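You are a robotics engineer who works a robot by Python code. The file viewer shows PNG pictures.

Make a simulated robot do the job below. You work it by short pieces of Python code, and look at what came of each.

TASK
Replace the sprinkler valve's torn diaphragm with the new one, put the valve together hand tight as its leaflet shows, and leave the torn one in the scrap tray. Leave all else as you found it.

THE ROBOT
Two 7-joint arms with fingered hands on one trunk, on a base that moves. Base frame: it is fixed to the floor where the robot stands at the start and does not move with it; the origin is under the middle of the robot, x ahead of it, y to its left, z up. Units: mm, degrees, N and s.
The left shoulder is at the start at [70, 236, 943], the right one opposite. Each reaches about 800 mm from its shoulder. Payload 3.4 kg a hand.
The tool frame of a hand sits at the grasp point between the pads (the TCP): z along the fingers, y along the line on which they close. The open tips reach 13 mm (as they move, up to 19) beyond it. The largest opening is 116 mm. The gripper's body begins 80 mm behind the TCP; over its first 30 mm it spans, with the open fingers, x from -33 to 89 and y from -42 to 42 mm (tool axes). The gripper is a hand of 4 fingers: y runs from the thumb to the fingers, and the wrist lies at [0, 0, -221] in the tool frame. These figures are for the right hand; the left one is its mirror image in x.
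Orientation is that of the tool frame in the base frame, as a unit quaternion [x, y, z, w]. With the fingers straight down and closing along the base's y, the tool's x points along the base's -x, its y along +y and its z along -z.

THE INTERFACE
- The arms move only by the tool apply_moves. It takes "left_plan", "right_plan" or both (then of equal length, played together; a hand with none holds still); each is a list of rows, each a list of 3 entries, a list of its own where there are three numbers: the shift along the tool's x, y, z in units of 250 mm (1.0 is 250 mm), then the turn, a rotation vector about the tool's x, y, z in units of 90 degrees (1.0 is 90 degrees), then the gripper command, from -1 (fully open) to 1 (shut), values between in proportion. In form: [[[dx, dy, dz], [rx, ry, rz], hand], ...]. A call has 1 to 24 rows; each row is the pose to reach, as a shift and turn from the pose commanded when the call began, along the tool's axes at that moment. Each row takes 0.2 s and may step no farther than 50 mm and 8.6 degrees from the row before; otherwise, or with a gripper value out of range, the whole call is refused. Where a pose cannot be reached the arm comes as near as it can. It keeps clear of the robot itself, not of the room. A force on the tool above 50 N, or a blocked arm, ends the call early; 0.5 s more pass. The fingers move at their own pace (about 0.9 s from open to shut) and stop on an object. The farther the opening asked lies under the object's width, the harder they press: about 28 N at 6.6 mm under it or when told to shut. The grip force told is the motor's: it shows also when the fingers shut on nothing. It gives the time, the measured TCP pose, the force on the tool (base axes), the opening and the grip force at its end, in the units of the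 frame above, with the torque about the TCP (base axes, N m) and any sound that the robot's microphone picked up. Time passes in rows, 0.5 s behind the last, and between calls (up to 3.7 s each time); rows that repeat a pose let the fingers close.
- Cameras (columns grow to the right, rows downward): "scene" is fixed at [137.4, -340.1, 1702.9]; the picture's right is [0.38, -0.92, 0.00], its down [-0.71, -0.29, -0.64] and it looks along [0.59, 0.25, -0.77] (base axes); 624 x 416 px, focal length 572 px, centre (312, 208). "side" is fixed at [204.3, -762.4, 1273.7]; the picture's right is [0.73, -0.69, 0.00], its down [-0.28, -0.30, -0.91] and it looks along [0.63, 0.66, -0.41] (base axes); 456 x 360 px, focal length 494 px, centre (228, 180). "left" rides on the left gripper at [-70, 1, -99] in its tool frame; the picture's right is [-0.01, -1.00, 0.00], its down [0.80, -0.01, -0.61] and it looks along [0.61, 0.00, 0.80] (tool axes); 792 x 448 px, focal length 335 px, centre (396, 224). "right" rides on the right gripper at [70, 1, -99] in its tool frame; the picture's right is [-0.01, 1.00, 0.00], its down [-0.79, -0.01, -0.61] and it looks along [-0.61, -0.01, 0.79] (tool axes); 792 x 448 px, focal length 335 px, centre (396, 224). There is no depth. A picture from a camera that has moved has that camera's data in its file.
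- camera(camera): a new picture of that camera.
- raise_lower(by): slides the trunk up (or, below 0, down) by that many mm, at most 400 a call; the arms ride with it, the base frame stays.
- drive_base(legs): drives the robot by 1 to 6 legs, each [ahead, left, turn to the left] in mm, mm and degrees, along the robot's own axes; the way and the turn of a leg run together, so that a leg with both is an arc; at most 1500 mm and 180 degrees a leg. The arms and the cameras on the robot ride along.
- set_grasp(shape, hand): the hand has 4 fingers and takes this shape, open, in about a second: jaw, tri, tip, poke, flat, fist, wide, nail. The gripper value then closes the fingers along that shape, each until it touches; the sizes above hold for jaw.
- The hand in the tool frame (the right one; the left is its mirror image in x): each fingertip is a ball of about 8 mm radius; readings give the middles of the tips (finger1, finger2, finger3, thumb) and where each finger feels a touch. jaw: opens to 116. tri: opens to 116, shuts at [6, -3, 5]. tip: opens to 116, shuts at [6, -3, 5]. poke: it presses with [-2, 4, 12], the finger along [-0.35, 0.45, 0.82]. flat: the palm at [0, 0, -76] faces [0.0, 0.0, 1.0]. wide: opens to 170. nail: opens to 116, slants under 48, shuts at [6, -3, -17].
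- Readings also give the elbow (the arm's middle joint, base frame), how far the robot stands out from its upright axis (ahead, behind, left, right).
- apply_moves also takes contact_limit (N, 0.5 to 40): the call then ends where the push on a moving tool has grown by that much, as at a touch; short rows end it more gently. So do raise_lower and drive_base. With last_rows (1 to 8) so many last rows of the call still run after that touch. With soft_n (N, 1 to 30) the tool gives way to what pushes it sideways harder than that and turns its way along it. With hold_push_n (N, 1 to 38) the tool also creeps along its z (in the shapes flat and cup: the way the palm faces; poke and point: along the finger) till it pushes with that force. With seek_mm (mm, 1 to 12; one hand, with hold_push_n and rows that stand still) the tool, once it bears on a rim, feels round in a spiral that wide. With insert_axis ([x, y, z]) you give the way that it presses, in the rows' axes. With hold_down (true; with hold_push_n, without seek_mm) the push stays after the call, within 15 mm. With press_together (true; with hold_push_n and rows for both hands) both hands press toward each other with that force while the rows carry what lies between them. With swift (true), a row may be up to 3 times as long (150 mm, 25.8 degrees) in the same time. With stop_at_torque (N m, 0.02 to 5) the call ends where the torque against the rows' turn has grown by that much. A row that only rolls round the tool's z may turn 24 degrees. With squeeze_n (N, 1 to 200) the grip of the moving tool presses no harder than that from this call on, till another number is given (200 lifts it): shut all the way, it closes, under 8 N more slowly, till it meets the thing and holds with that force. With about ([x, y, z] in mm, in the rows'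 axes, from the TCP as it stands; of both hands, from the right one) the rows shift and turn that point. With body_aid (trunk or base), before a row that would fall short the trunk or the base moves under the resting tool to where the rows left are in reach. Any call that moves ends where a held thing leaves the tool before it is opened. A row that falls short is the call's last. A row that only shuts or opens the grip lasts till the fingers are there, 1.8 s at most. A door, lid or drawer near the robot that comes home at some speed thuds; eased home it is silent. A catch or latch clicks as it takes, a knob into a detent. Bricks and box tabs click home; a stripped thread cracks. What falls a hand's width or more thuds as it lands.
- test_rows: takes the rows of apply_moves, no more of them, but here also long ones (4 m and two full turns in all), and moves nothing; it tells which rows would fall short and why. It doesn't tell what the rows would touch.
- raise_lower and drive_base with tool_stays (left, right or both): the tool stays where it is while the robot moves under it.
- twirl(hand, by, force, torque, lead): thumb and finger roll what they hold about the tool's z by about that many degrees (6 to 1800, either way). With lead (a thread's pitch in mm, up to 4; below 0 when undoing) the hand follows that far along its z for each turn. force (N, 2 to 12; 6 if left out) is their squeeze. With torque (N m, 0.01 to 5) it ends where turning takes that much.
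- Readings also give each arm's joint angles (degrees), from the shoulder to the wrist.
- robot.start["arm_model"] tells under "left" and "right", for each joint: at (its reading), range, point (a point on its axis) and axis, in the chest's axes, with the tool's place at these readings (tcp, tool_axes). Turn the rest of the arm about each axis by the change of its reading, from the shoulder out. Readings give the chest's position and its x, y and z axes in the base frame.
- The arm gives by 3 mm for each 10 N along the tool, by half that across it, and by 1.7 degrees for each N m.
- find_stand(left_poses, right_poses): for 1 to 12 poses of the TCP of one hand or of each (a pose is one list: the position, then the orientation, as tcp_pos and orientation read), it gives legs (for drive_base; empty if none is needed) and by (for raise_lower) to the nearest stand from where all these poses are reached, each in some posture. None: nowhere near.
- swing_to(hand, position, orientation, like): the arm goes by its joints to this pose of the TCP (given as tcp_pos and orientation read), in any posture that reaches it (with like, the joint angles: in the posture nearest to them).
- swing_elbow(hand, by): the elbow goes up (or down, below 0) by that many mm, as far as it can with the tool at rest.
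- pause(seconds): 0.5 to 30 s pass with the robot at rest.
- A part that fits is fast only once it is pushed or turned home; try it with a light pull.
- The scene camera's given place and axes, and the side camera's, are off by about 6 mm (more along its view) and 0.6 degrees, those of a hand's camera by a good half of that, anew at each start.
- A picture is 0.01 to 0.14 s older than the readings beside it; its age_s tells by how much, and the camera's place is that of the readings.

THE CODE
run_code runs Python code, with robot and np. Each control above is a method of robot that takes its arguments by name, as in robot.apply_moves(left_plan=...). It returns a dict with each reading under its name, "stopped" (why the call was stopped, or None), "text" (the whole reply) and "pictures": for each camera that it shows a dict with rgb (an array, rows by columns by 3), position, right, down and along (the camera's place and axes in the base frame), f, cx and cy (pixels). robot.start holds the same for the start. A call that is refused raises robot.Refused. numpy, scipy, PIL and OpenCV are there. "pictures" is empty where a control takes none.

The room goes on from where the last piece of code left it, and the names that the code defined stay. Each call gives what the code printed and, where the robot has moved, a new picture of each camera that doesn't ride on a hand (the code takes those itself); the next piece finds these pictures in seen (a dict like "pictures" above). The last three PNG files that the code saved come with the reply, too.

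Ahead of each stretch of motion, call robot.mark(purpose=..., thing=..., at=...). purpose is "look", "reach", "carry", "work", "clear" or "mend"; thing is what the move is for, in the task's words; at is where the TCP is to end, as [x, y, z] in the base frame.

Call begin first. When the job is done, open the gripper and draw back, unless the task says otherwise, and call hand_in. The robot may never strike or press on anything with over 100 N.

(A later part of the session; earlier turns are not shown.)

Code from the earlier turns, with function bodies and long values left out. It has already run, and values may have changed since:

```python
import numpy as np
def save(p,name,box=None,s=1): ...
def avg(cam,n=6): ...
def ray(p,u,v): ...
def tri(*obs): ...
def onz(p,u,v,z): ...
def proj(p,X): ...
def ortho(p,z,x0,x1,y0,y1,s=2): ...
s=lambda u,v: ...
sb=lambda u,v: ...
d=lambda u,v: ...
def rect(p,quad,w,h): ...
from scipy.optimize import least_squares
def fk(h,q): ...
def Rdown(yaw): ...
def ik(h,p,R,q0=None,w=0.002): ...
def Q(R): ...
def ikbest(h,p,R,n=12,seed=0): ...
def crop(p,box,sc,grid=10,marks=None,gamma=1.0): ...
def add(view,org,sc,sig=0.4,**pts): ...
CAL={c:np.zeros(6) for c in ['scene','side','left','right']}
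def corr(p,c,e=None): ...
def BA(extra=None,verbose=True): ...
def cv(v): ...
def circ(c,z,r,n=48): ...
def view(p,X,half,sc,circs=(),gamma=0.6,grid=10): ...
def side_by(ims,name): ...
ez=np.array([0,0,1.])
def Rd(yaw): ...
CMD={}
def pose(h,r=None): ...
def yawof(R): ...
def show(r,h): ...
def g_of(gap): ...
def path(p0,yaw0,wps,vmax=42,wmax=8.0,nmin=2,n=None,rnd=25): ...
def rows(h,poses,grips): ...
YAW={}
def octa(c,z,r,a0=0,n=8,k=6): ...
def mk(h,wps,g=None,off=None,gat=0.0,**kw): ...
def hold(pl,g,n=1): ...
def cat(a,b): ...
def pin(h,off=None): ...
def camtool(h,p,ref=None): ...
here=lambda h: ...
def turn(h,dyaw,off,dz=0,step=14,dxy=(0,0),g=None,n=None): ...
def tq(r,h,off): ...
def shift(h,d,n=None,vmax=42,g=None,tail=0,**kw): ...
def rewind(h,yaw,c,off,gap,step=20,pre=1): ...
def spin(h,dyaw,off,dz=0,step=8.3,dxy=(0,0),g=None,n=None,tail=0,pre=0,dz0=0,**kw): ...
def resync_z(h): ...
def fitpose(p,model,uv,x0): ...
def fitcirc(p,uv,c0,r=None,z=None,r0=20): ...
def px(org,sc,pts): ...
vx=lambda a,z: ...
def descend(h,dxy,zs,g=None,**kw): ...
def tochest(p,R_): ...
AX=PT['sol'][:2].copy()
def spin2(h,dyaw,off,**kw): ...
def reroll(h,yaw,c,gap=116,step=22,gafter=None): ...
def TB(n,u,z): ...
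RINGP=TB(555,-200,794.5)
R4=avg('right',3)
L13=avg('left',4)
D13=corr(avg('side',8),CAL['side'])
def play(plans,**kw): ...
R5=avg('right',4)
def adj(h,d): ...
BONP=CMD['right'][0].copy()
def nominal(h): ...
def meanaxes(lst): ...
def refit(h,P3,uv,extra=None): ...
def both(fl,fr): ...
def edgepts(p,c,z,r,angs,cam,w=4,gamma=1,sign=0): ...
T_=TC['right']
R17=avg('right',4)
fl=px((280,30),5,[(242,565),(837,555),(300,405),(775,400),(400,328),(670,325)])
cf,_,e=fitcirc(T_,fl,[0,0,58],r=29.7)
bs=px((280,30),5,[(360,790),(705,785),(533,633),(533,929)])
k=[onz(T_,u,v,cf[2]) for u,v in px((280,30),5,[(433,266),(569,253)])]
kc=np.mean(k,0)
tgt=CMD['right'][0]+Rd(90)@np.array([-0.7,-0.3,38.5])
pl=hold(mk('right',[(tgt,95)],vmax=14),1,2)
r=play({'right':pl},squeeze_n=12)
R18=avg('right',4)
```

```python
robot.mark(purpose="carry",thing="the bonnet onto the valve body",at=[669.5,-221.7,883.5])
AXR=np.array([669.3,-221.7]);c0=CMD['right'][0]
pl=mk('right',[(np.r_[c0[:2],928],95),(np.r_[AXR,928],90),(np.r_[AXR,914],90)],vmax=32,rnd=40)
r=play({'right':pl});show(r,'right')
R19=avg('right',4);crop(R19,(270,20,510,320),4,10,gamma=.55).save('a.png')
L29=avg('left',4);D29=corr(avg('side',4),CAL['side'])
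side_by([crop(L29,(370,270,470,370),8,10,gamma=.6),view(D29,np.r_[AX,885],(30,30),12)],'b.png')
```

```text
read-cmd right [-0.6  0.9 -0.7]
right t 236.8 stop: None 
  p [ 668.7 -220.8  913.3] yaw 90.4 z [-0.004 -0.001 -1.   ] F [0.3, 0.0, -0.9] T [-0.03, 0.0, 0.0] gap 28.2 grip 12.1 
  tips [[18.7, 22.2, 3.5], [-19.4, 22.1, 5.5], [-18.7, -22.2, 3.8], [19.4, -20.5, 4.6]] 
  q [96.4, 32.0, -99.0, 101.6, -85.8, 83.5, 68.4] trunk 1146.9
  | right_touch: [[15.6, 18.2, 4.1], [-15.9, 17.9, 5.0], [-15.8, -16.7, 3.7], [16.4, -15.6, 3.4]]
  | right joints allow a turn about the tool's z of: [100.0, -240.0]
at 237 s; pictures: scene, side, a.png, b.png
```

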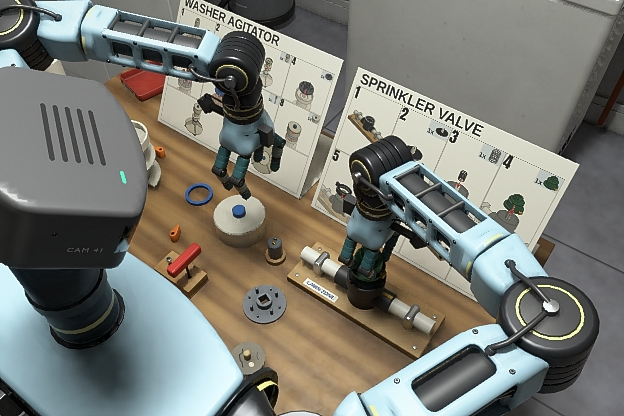

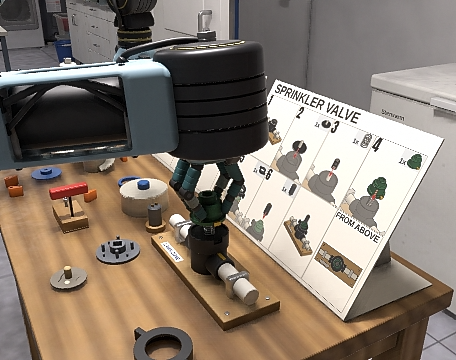

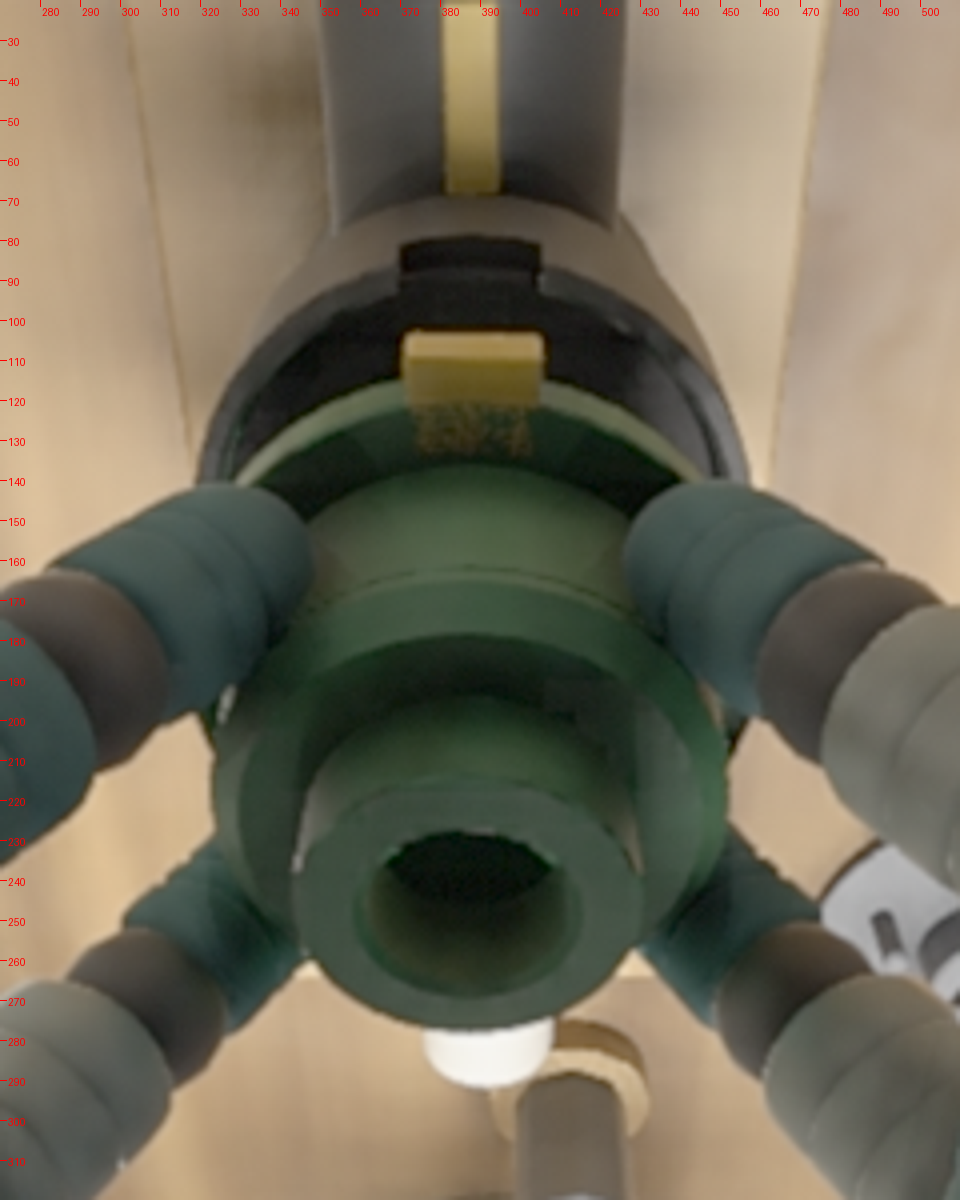

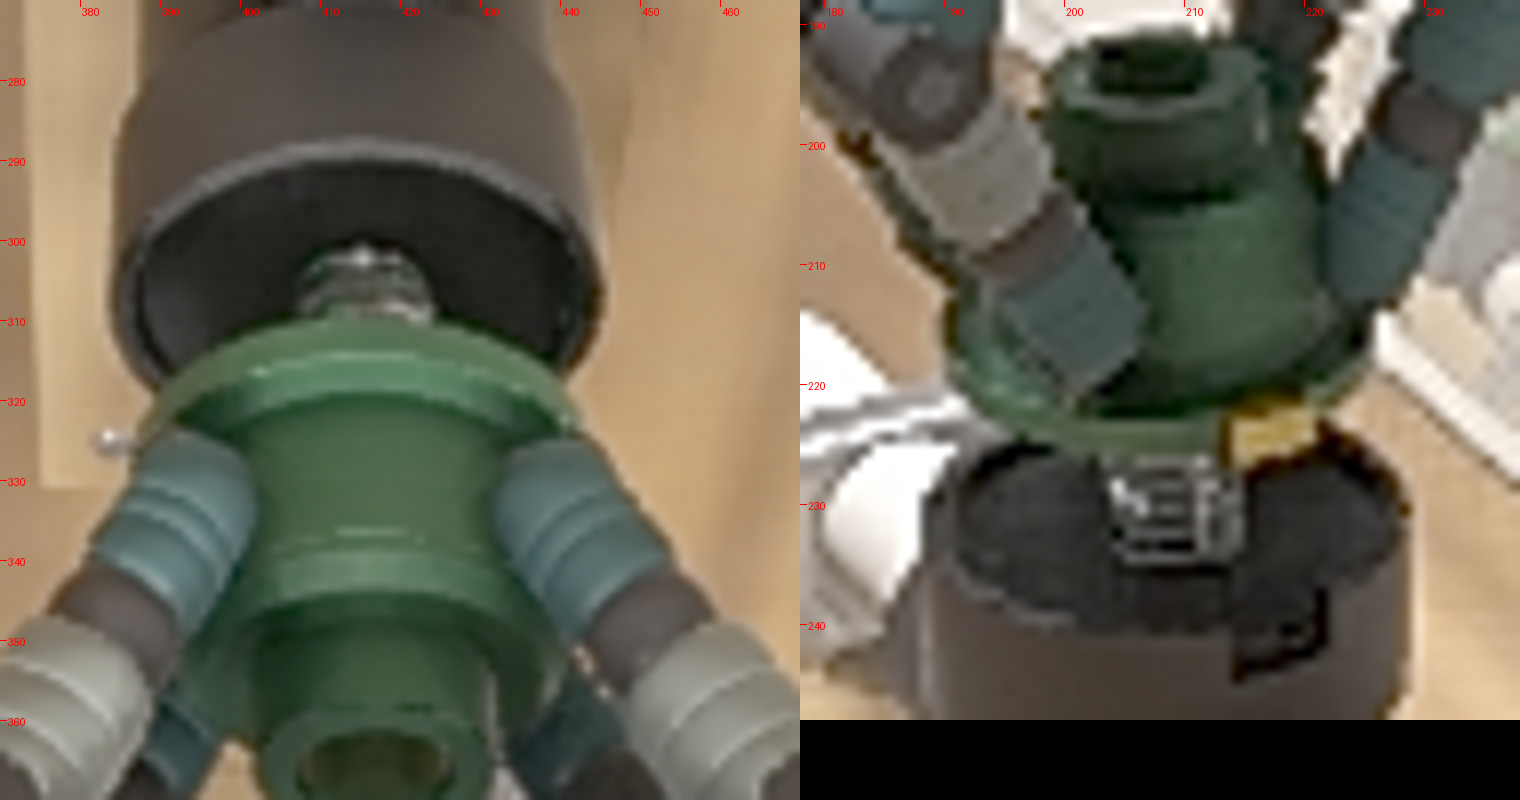

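```python
rim=px((270,20),4,[(196,480),(750,478),(395,270),(545,268),(250,355),(698,355)])
cr,_,e=fitcirc(T_,rim,[0,0,49],z=48.5,r=33.6);print('rim',cr,e,fitcirc(T_,rim,[0,0,49],r=33.6))
bs=px((270,20),4,[(295,905),(643,900),(468,778),(468,1032)]);cb,_,e=fitcirc(T_,bs,[0,0,-18],r=14.3);print('boss',cb,e)
fl=px((270,20),4,[(400,402),(545,402),(245,490),(700,487),(199,712),(750,712)]);cf,_,e=fitcirc(T_,fl,[0,0,18],r=29.7);print('flange',cf,e,fitcirc(T_,fl,[0,0,18],r=29.7,z=cb[2]+36))
print('key',[onz(T_,u,v,cb[2]+36) for u,v in px((270,20),4,[(402,358),(546,358)])],'notch',[onz(T_,u,v,48.5) for u,v in px((270,20),4,[(400,270),(541,268)])])
```

```text
rim [-0.71  0.13 48.5 ] 0.47 (array([-0.6 ,  0.14, 47.95]), 33.6, np.float64(0.45))
boss [ -2.44   0.51 -15.85] 0.22
flange [-1.07  0.5  20.19] 0.19 (array([-1.05,  0.5 , 20.15]), 29.7, np.float64(0.19))
key [array([31.9, -5.4, 20.1]), array([31.8,  7.5, 20.1])] notch [array([31.6, -7.2, 48.5]), array([31.7,  7.7, 48.5])]
at 237 s; pictures: none, as the robot has not moved
```

```python
c0=CMD['right'][0];d3=Rd(90)@np.array([0.4,-0.4,0])
zs=[4,9,14,18,20.5,22.5,24,25.5,26.7,27.7,28.7,29.7,30.7]
pl=([(c0+d3-ez*z,Rd(90.8)) for z in zs],[1]*len(zs),[90.8]*len(zs))
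r=play({'right':pl},contact_limit=3);show(r,'right')
R20=avg('right',4);crop(R20,(270,20,510,320),4,10,gamma=.55).save('a.png')
L30=avg('left',4);D30=corr(avg('side',4),CAL['side'])
side_by([crop(L30,(370,270,470,370),8,10,gamma=.6),view(D30,np.r_[AX,875],(30,30),12)],'b.png')
```

```text
read-cmd right [-1.6 -0.2  1.6]
right t 239.6 stop: None 
  p [ 668.  -222.4  884.9] yaw 90.8 z [-0.001  0.002 -1.   ] F [0.1, -0.2, 2.4] T [0.05, 0.0, 0.0] gap 27.9 grip 12.0 
  tips [[18.7, 22.2, 3.5], [-19.4, 22.1, 5.5], [-18.7, -22.2, 3.8], [18.9, -21.6, 4.2]] 
  q [93.6, 31.7, -100.8, 101.3, -88.8, 80.6, 68.1] trunk 1147.0
  | right_touch: [[15.9, 16.6, 3.8], [-16.4, 16.7, 5.0], [-16.1, -17.5, 4.3], [16.2, -16.1, 3.8]]
  | right joints allow a turn about the tool's z of: [100.0, -240.0]
at 240 s; pictures: scene, side, a.png, b.png
```

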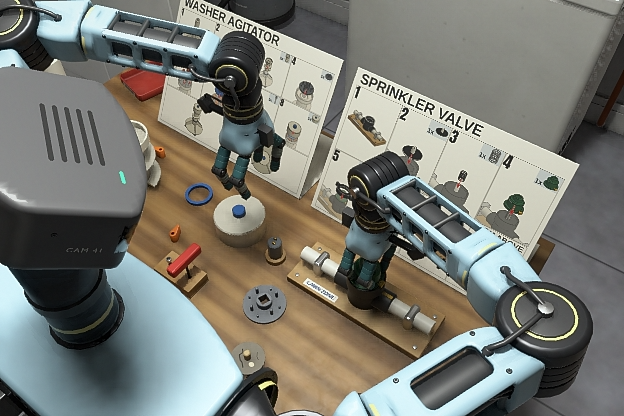

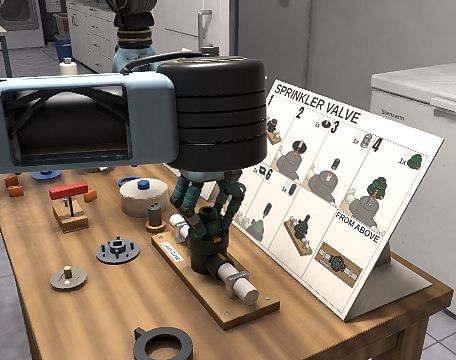

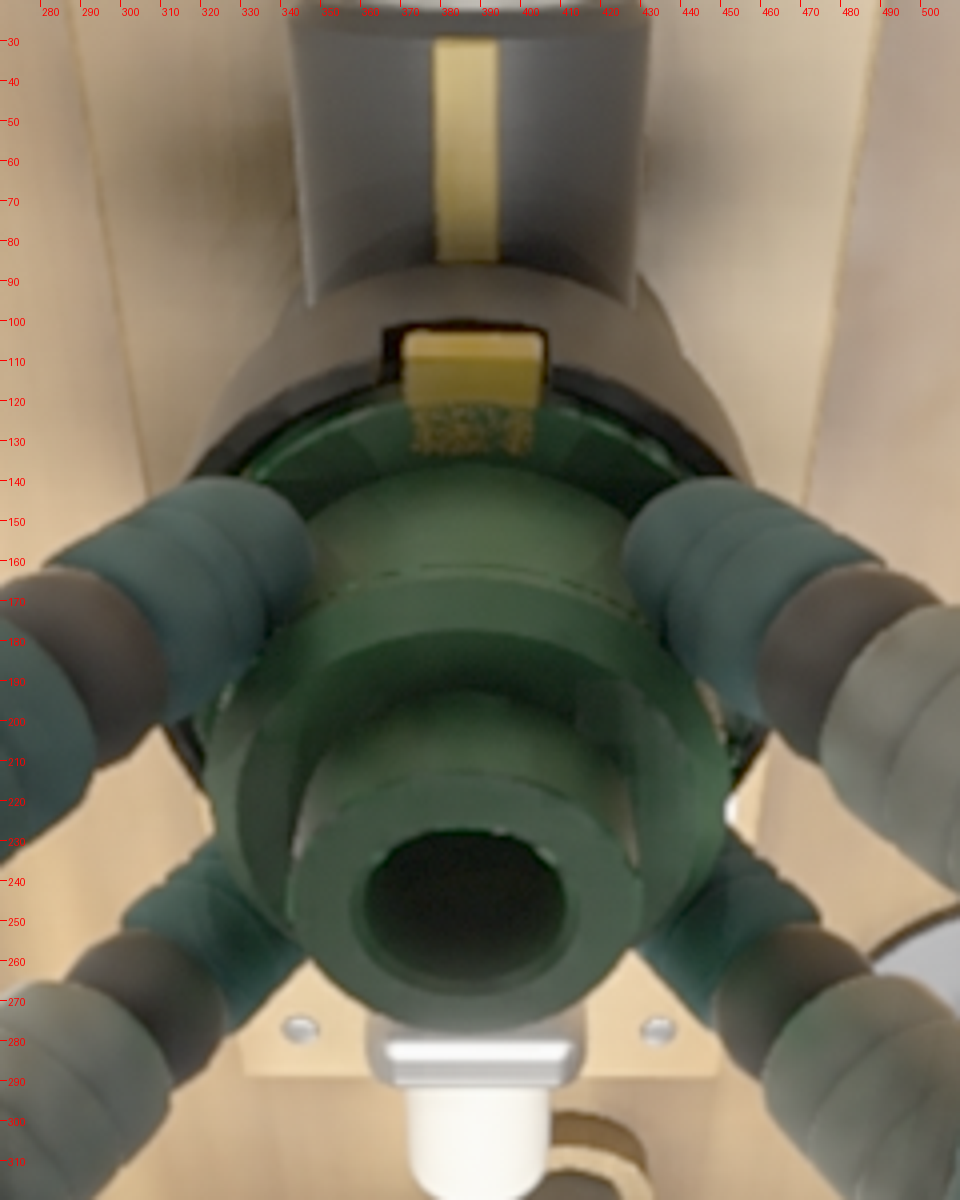

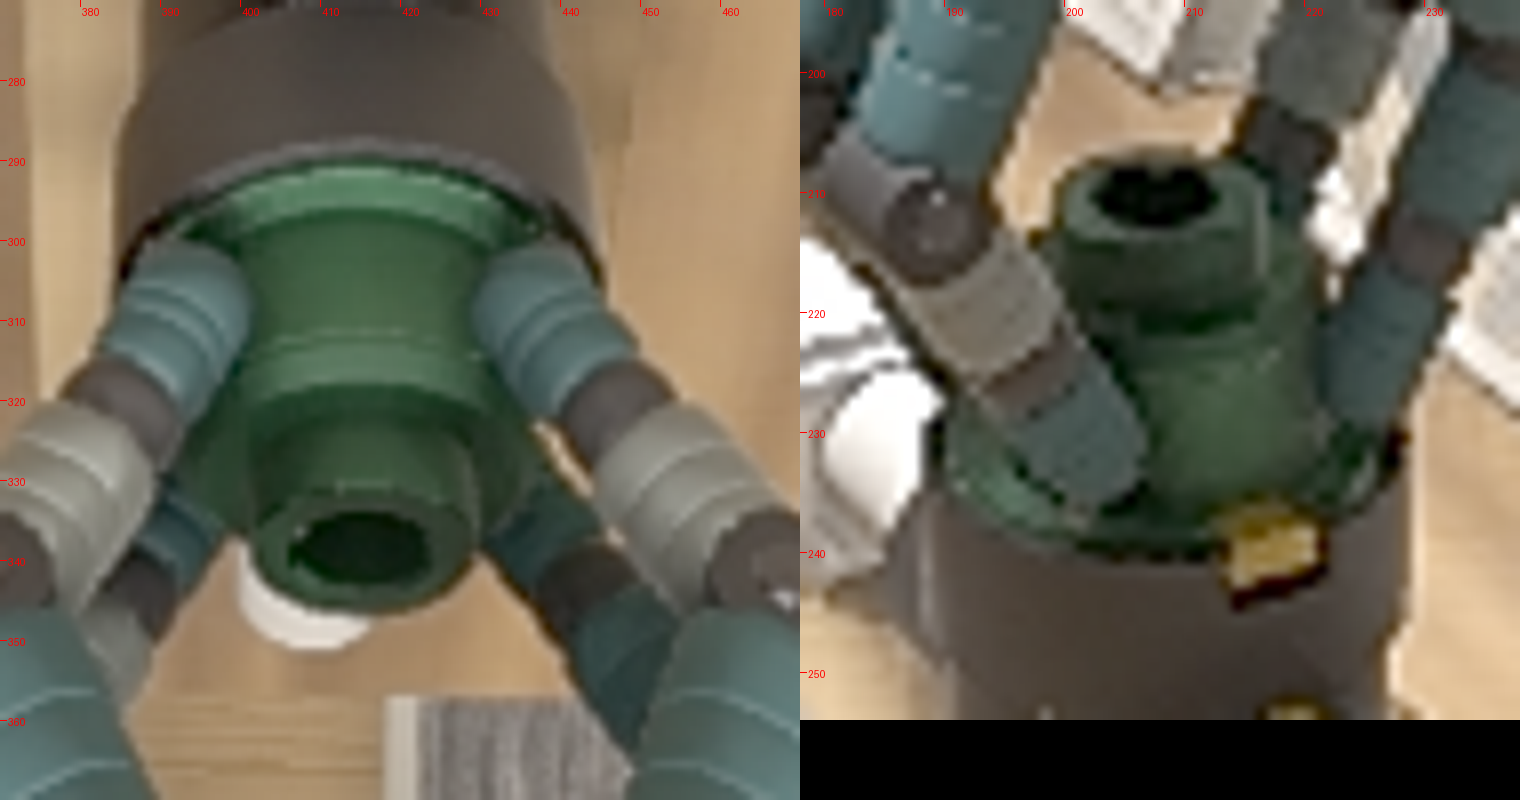

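```python
robot.mark(purpose="clear",thing="the bonnet",at=list(np.r_[AXR,930]))
g=g_of(64);c0=CMD['right'][0]
pl=cat(([CMD['right']],[g],[90.8]),mk('right',[(np.r_[c0[:2],929],90.8)],g=g,vmax=20,n=4))
r=play({'right':pl},squeeze_n=200);show(r,'right')
R21=avg('right',4);side_by([crop(q,(310,50,470,220),5,10,gamma=.55) for q in(R5,R21)],'a.png')
D31=corr(avg('side',6),CAL['side']);L31=avg('left',4)
side_by([view(q,np.r_[AX,875],(28,28),13) for q in(D13,D31)],'b.png')
side_by([crop(q,(375,275,460,360),9,10,gamma=.6) for q in(L13,L31)],'c.png')
```

```text
read-cmd right [-0.3  0.7 -0.4]
right t 242.0 stop: None 
  p [ 669.3 -221.5  928.6] yaw 90.8 z [ 0.001 -0.002 -1.   ] F [0.3, 0.5, 0.4] T [-0.02, 0.0, 0.0] gap 63.7 grip 0.3 
  tips [[19.3, 40.2, 4.7], [-18.7, 39.4, 4.4], [-19.0, -39.9, 4.6], [18.6, -39.8, 5.7]] 
  q [97.3, 32.3, -97.5, 101.8, -84.8, 85.3, 67.9] trunk 1146.9
  | right joints allow a turn about the tool's z of: [100.0, -240.0]
at 242 s; pictures: scene, side, a.png, b.png, c.png
```

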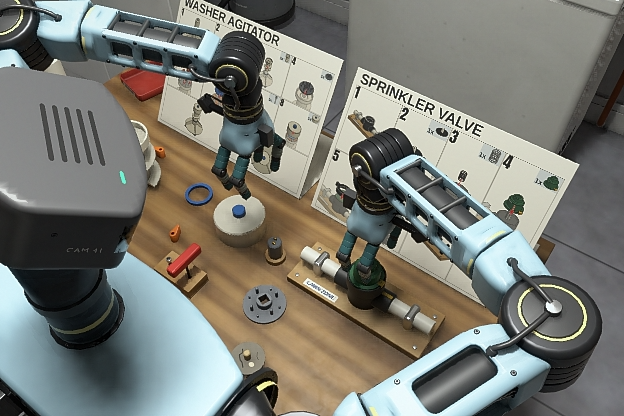

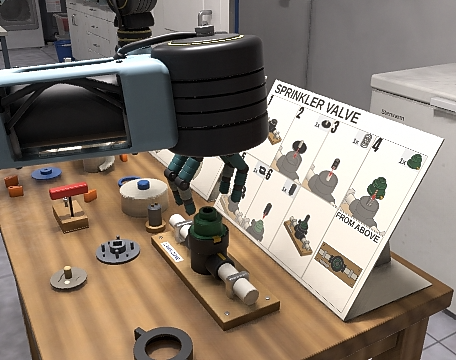

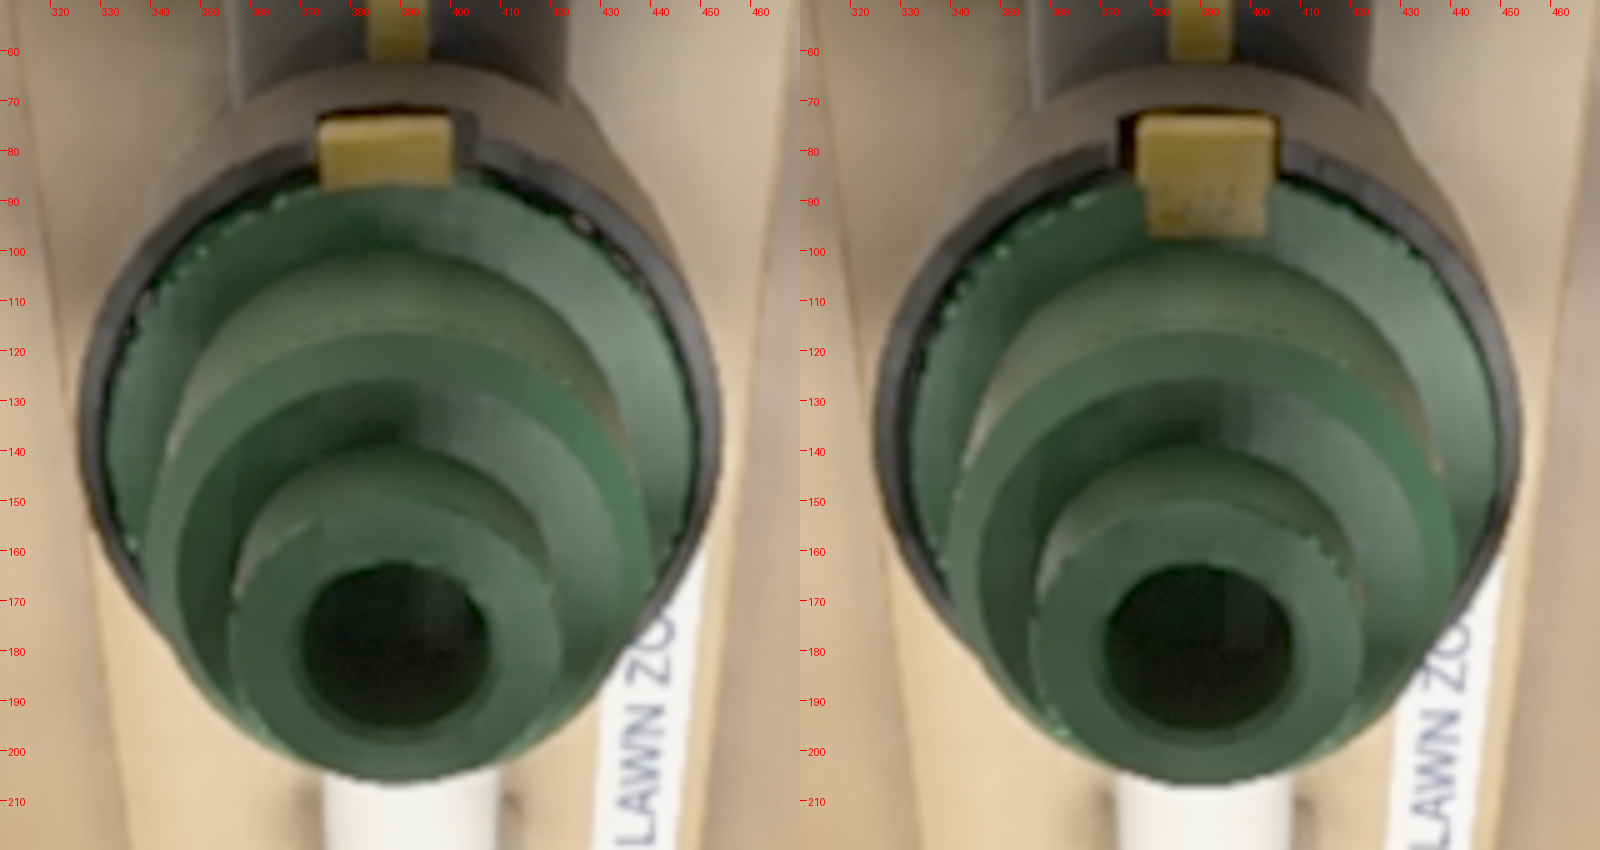

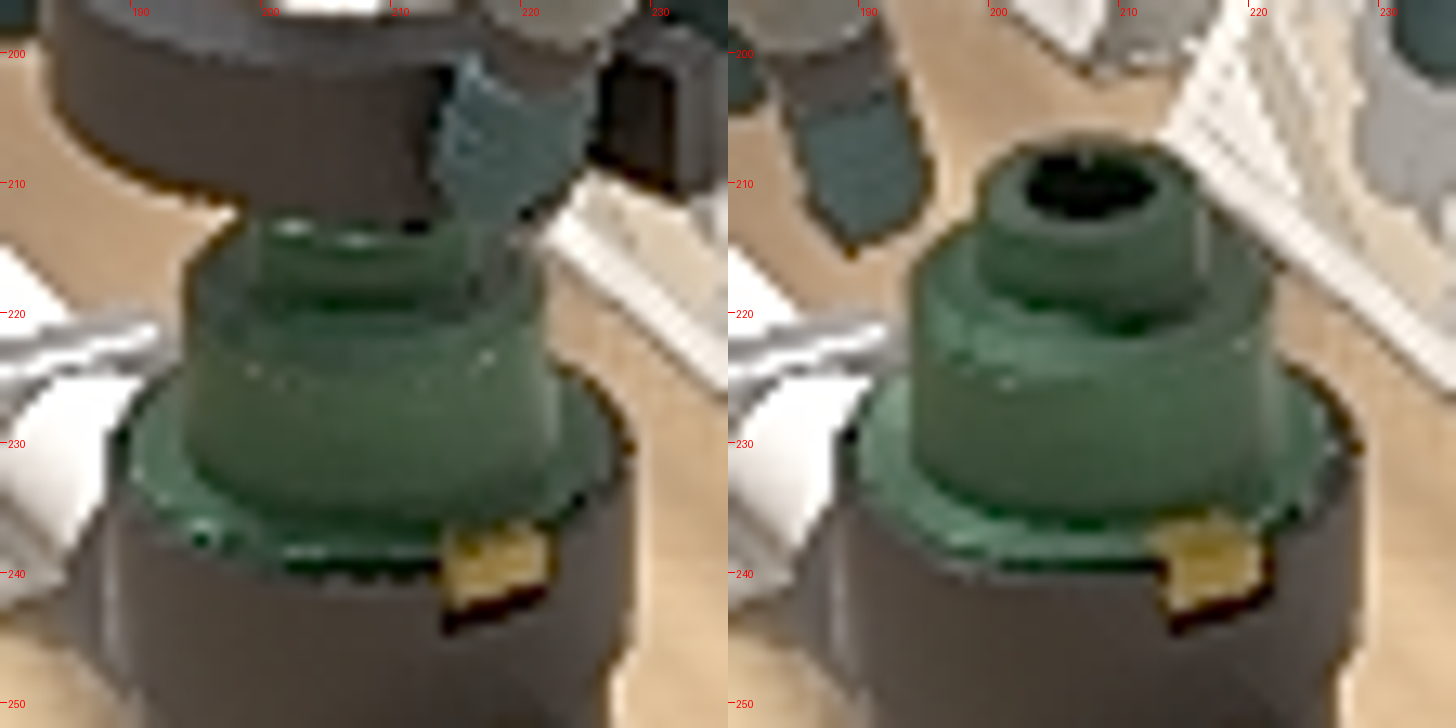

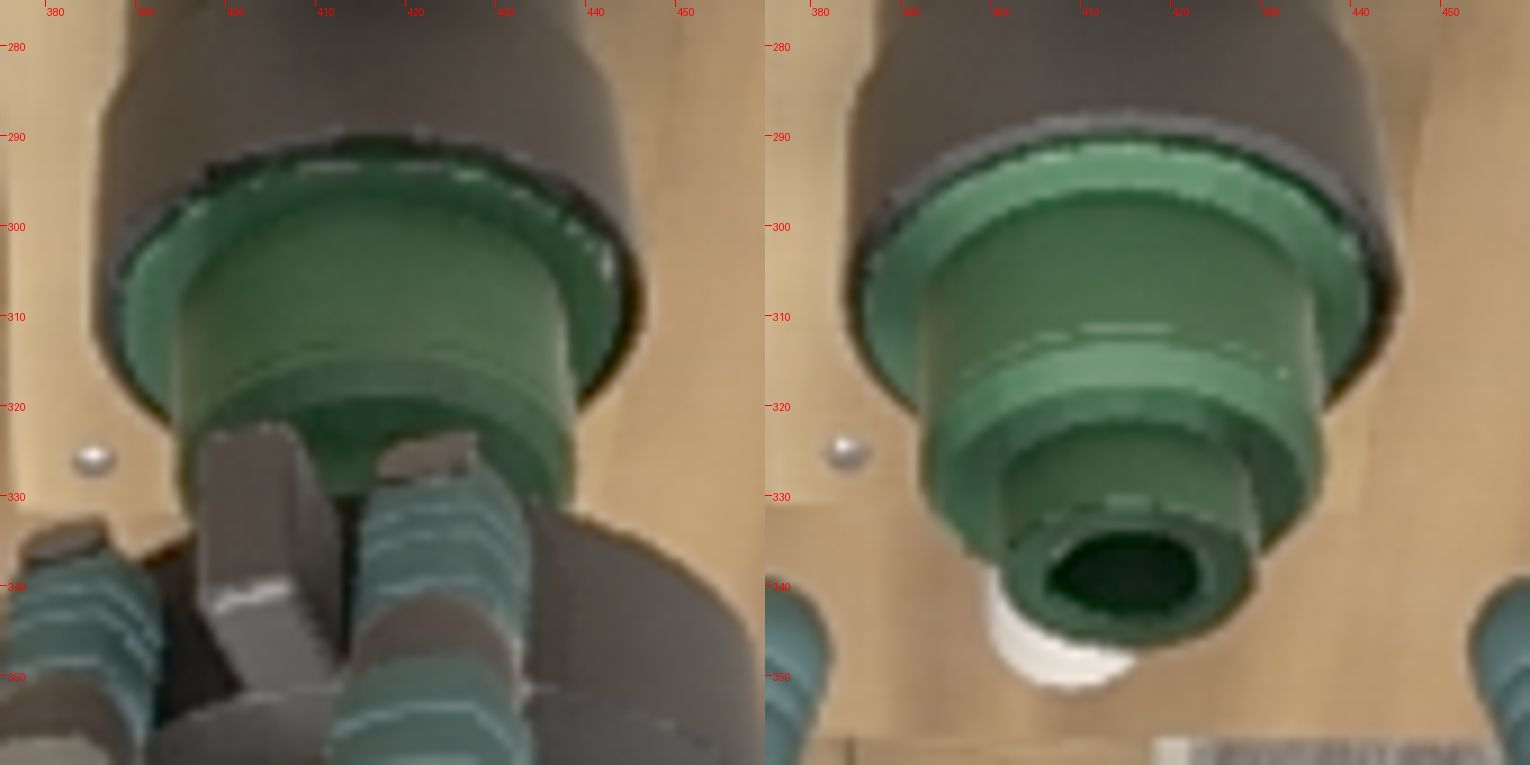

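```python
robot.mark(purpose="reach",thing="the ring nut",at=list(RINGP))
pl=mk('right',[(np.r_[RINGP[:2],915],185),(np.r_[RINGP[:2],835],202)],g=g_of(96),gat=.3,vmax=36,rnd=60,wmax=8.2)
t=robot.test_rows(right_plan=rows('right',*pl[:2]))['text'];print(t);assert t.startswith('every')
r=play({'right':pl});show(r,'right')
R22=avg('right',4);crop(R22,(240,30,540,280),4,10,gamma=.6).save('a.png')
```

```text
every row is in reach
right fingertips at the last pose, as now bent (base frame): [[517.0, -361.0, 830.0], [479.0, -367.0, 830.0], [468.0, -288.0, 829.0], [504.0, -283.0, 829.0]]
  read-cmd right [-0.7 -0.6 -1.2]
right t 246.0 stop: None 
  p [ 491.7 -325.5  833.8] yaw -158.1 z [-0.002  0.004 -1.   ] F [-0.2, 0.3, 0.4] T [0.0, 0.0, -0.01] gap 95.8 grip 0.1 
  tips [[19.7, 56.8, 5.3], [-18.5, 56.1, 4.2], [-18.7, -56.1, 5.2], [18.0, -56.1, 4.8]] 
  q [86.9, 74.2, -108.2, 140.4, -107.2, 77.3, -43.8] trunk 1145.2
  | right joints allow a turn about the tool's z of: [210.0, -130.0]
at 246 s; pictures: scene, side, a.png
```

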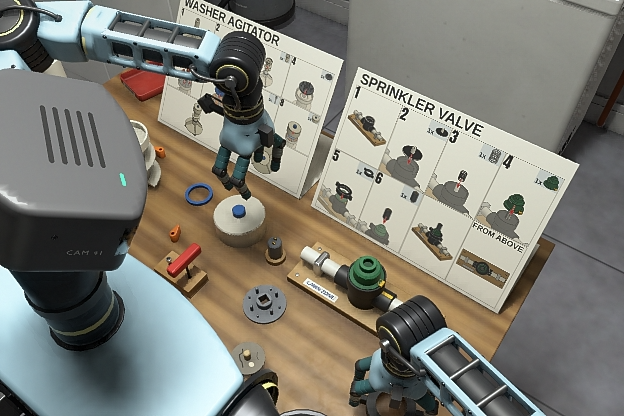

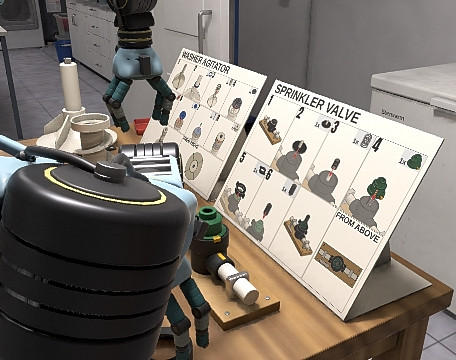

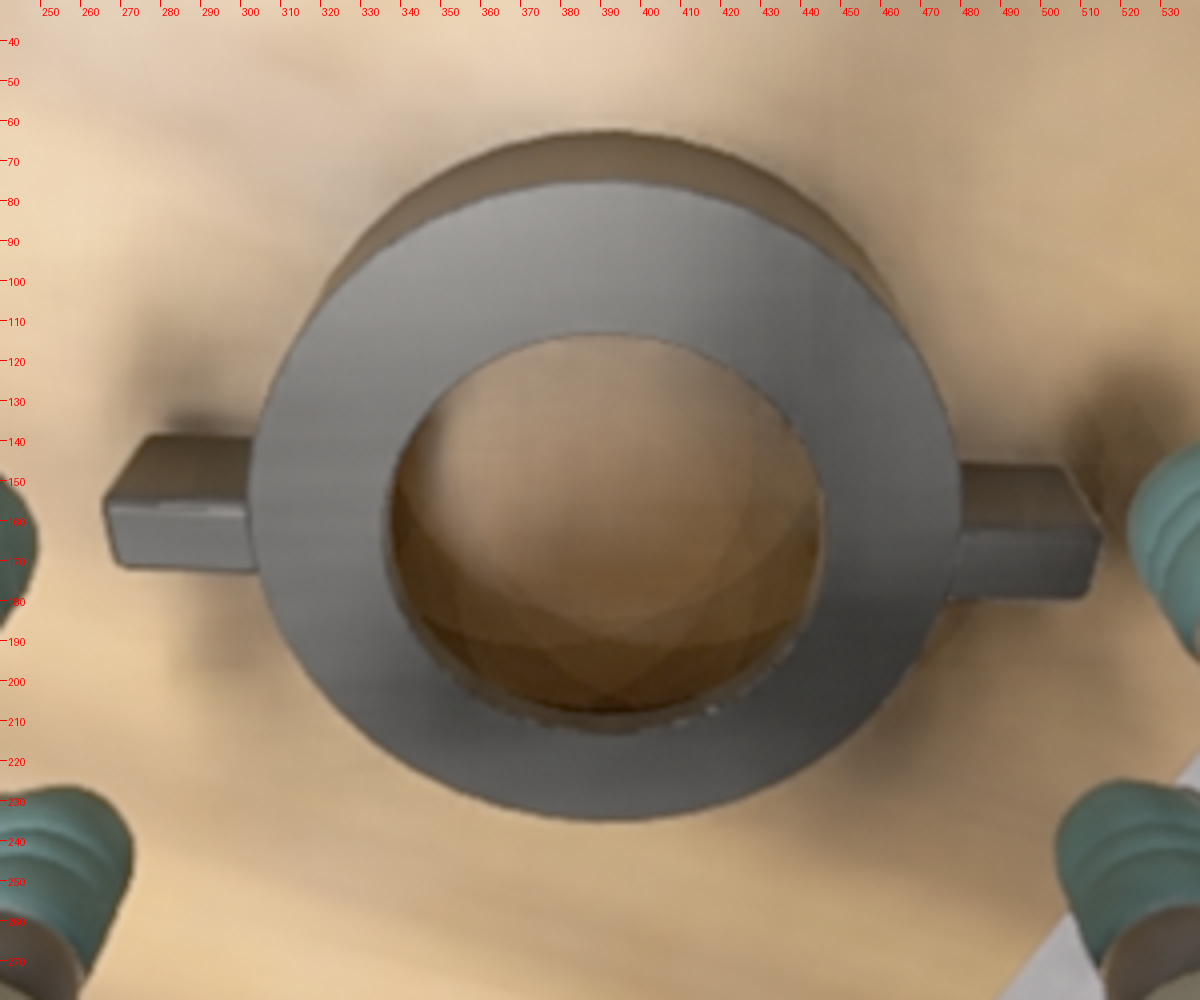

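```python
rg_=px((240,30),4,[(248,490),(963,510),(605,180),(605,823),(370,265),(850,275),(350,705),(860,712)])
cr,_,e=fitcirc(T_,rg_,[0,0,35],r=39.2);print('ring',cr,e)
w=[onz(T_,u,v,cr[2]+1) for u,v in px((240,30),4,[(113,538),(1090,568)])];ang=np.degrees(np.arctan2(-(w[1]-w[0])[0],(w[1]-w[0])[1]));print(w,ang)
# ring top was 6.3 mm behind the TCP in the first grip
tgt=CMD['right'][0]+Rd(202)@np.array([cr[0],cr[1],cr[2]+5.8]);print(tgt)
yw=202-ang
pl=hold(mk('right',[(tgt,yw)],vmax=14),1,2)
r=play({'right':pl});show(r,'right')
R23=avg('right',4);crop(R23,(200,40,600,340),3,20,gamma=.55).save('a.png')
```

```text
ring [ 0.32  1.64 36.18] 1.05
[array([  1.6, -54.2,  37.2]), array([-3.1, 57.2, 37.2])] 2.4158936566489513
[ 492.96607601 -326.47173294  793.02      ]
  read-cmd right [ 0.8  0.5 -0.3]
right t 248.4 stop: None 
  p [ 493.8 -326.   792.7] yaw -160.3 z [-0.004  0.002 -1.   ] F [-0.1, -1.1, 1.5] T [-0.07, -0.03, -0.01] gap 69.9 grip 0.0 
  tips [[19.2, 46.7, 3.9], [-18.1, 41.8, 4.2], [-19.9, -44.7, 5.2], [17.4, -43.2, 5.1]] 
  q [83.8, 70.8, -113.8, 136.1, -113.6, 71.6, -40.4] trunk 1145.6
  | right_mean force: [0.06, -0.25, 0.98]
  | right_touch: [[20.0, 51.0, 11.6], [-16.3, 35.4, 5.0], -, [16.1, -37.0, 5.3]]
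  | right joints allow a turn about the tool's z of: [210.0, -130.0]
at 248 s; pictures: scene, side, a.png
```

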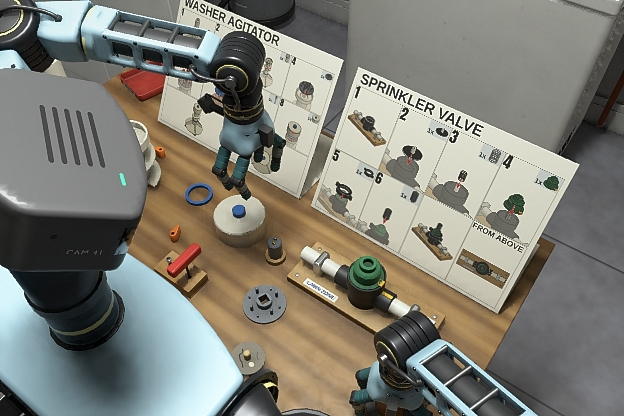

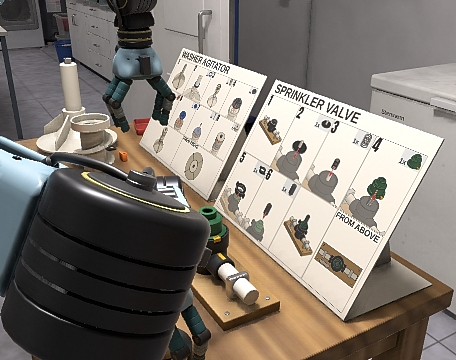

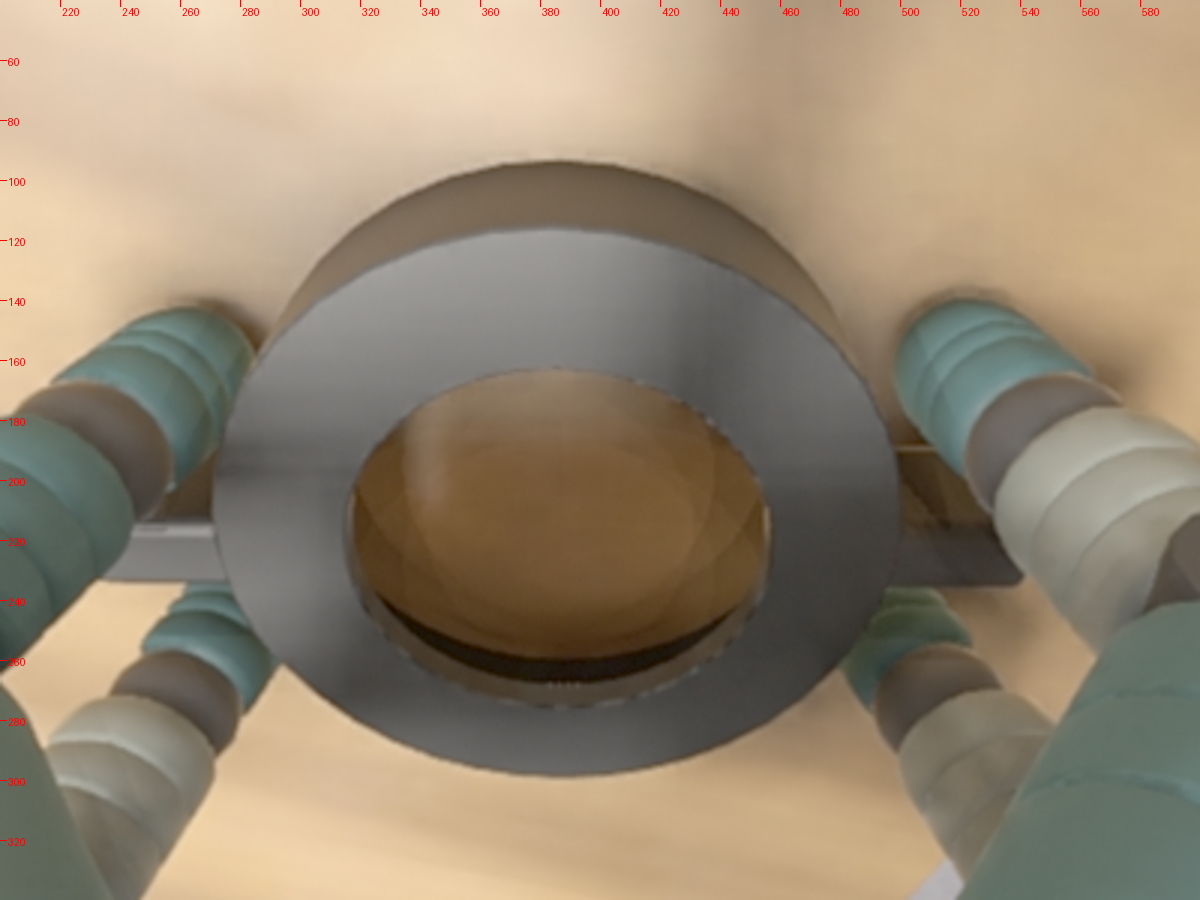

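```python
robot.mark(purpose="mend",thing="the grip on the ring nut",at=list(CMD['right'][0]+ez*2))
r=shift('right',[0,0,2.0],n=1,tail=3)
R23=avg('right',4);crop(R23,(200,40,600,340),3,20,gamma=.55).save('a.png')
```

```text
read-cmd right [-0.6  1.4 -1.2]
right t 249.4 stop: None 
  p [ 492.4 -325.1  793.8] yaw -160.3 z [-0.006  0.002 -1.   ] F [0.3, 0.3, 0.0] T [0.02, 0.03, 0.0] gap 61.3 grip 28.0 
  tips [[18.7, 41.1, 4.5], [-19.1, 39.8, 5.0], [-18.8, -37.6, 3.8], [19.5, -37.8, 3.7]] 
  q [84.0, 71.1, -113.7, 136.4, -113.3, 71.7, -40.5] trunk 1145.6
  | right_mean force: [-0.01, 0.27, -0.88]
  | right_touch: [[16.6, 35.9, 4.5], [-16.7, 35.9, 5.5], [-16.9, -33.9, 4.1], [17.2, -34.2, 3.1]]
  | right joints allow a turn about the tool's z of: [210.0, -130.0]
at 249 s; pictures: scene, side, a.png
```

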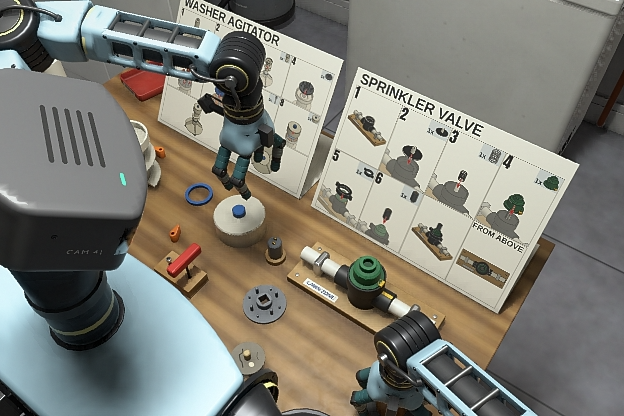

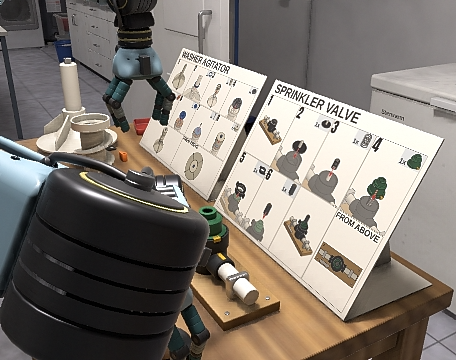

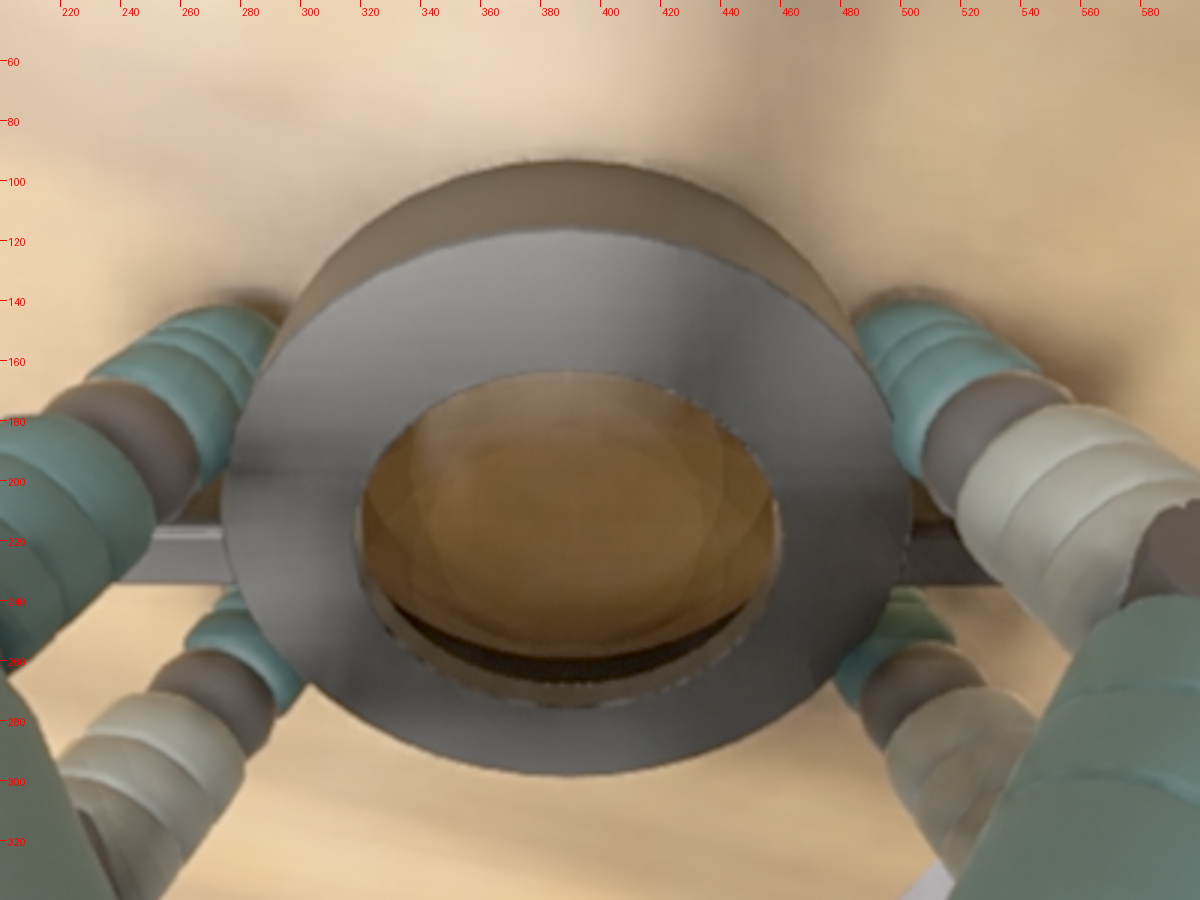

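```python
def fittilt(p,sets,c0):
    """sets: list of (uv points, radius, offset along axis); returns centre, axis"""
    def f(x):
        ax=np.array([x[3],x[4],1.]);ax/=np.linalg.norm(ax);o_=[]
        for uv,rr,dz in sets:
            c=x[:3]+ax*dz
            for u,v in uv:
                o,d_=ray(p,u,v);X=o+d_*((c-o)@ax)/(d_@ax);o_.append(np.linalg.norm(X-c)-rr)
        return np.array(o_)
    o=least_squares(f,np.r_[c0,0,0]);return o.x[:3].round(2),np.degrees(o.x[3:]).round(2),np.abs(o.fun).max().round(2)
def ringfit(p,c0=(0,0.5,-6.5)):
    c=np.array(c0,float)
    for it in range(2):
        top=edgepts(p,c,c[2],39.2,[-30,-15,0,15,30,-90,90,140,155,170,180,190,205,220],T_,w=4 if it==0 else 2.5)
        bot=edgepts(p,c,c[2]+20,39.2,[-25,-12,0,12,25],T_,w=4)
        c,tl,e=fittilt(T_,[(top,39.2,0),(bot,39.2,20)],c)
    return c,tl,e
print(ringfit(R23),ringfit(R4,(0.8,0.5,-6)))
rc=ringfit(R23)[0];OFFR=np.array([rc[0],rc[1],0])
robot.mark(purpose="carry",thing="the ring nut onto the valve",at=[669.5,-221.8,874])
c0=CMD['right'][0]+CMD['right'][1]@OFFR
pl=mk('right',[(c0+ez*35,YAW['right']),(np.r_[c0[:2]+.45*(AXR-c0[:2]),928],200),(np.r_[AXR,935],202),(np.r_[AXR,922],202)],off=OFFR,vmax=34,rnd=30)
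print(np.array([p for p,R_ in pl[0]]).round())
t=robot.test_rows(right_plan=rows('right',*pl[:2]))['text'];print(t);assert t.startswith('every')
r=play({'right':pl});show(r,'right')
R24=avg('right',4);crop(R24,(240,20,540,320),4,10,gamma=.55).save('a.png')
crop(avg('left',4),(350,260,490,400),6,10,gamma=.6).save('b.png')
```

```text
(array([ 0.47,  1.31, -8.05]), array([ 1.59, -0.59]), np.float64(0.34)) (array([ 1.48,  0.87, -7.74]), array([ 1.36, -0.79]), np.float64(0.53))
[[ 493. -326.  809.]
 [ 497. -324.  832.]
 [ 513. -314.  855.]
 [ 531. -303.  877.]
 [ 549. -293.  899.]
 [ 568. -281.  919.]
 [ 592. -267.  929.]
 [ 618. -251.  931.]
 [ 644. -235.  933.]
 [ 664. -223.  933.]
 [ 669. -220.  922.]]
every row is in reach
right fingertips at the last pose, as now bent (base frame): [[693.0, -257.0, 918.0], [655.0, -262.0, 917.0], [644.0, -185.0, 918.0], [681.0, -179.0, 918.0]]
  read-cmd right [-1.6  0.8 -0.3]
right t 252.4 stop: None 
  p [ 667.  -219.7  921.7] yaw -157.9 z [-0.     0.002 -1.   ] F [-0.6, -0.2, -0.4] T [-0.02, -0.01, -0.01] gap 61.0 grip 28.3 
  tips [[18.7, 41.1, 4.5], [-19.1, 39.8, 5.0], [-18.8, -37.6, 3.8], [19.5, -37.8, 3.7]] 
  q [97.1, 32.1, -97.9, 102.1, -85.0, 84.6, -42.9] trunk 1143.3
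  | right_touch: [[16.7, 36.0, 3.4], [-16.9, 35.5, 4.6], [-17.2, -32.5, 4.0], [17.0, -33.6, 4.7]]
  | right joints allow a turn about the tool's z of: [230.0, -120.0]
at 252 s; pictures: scene, side, a.png, b.png
```

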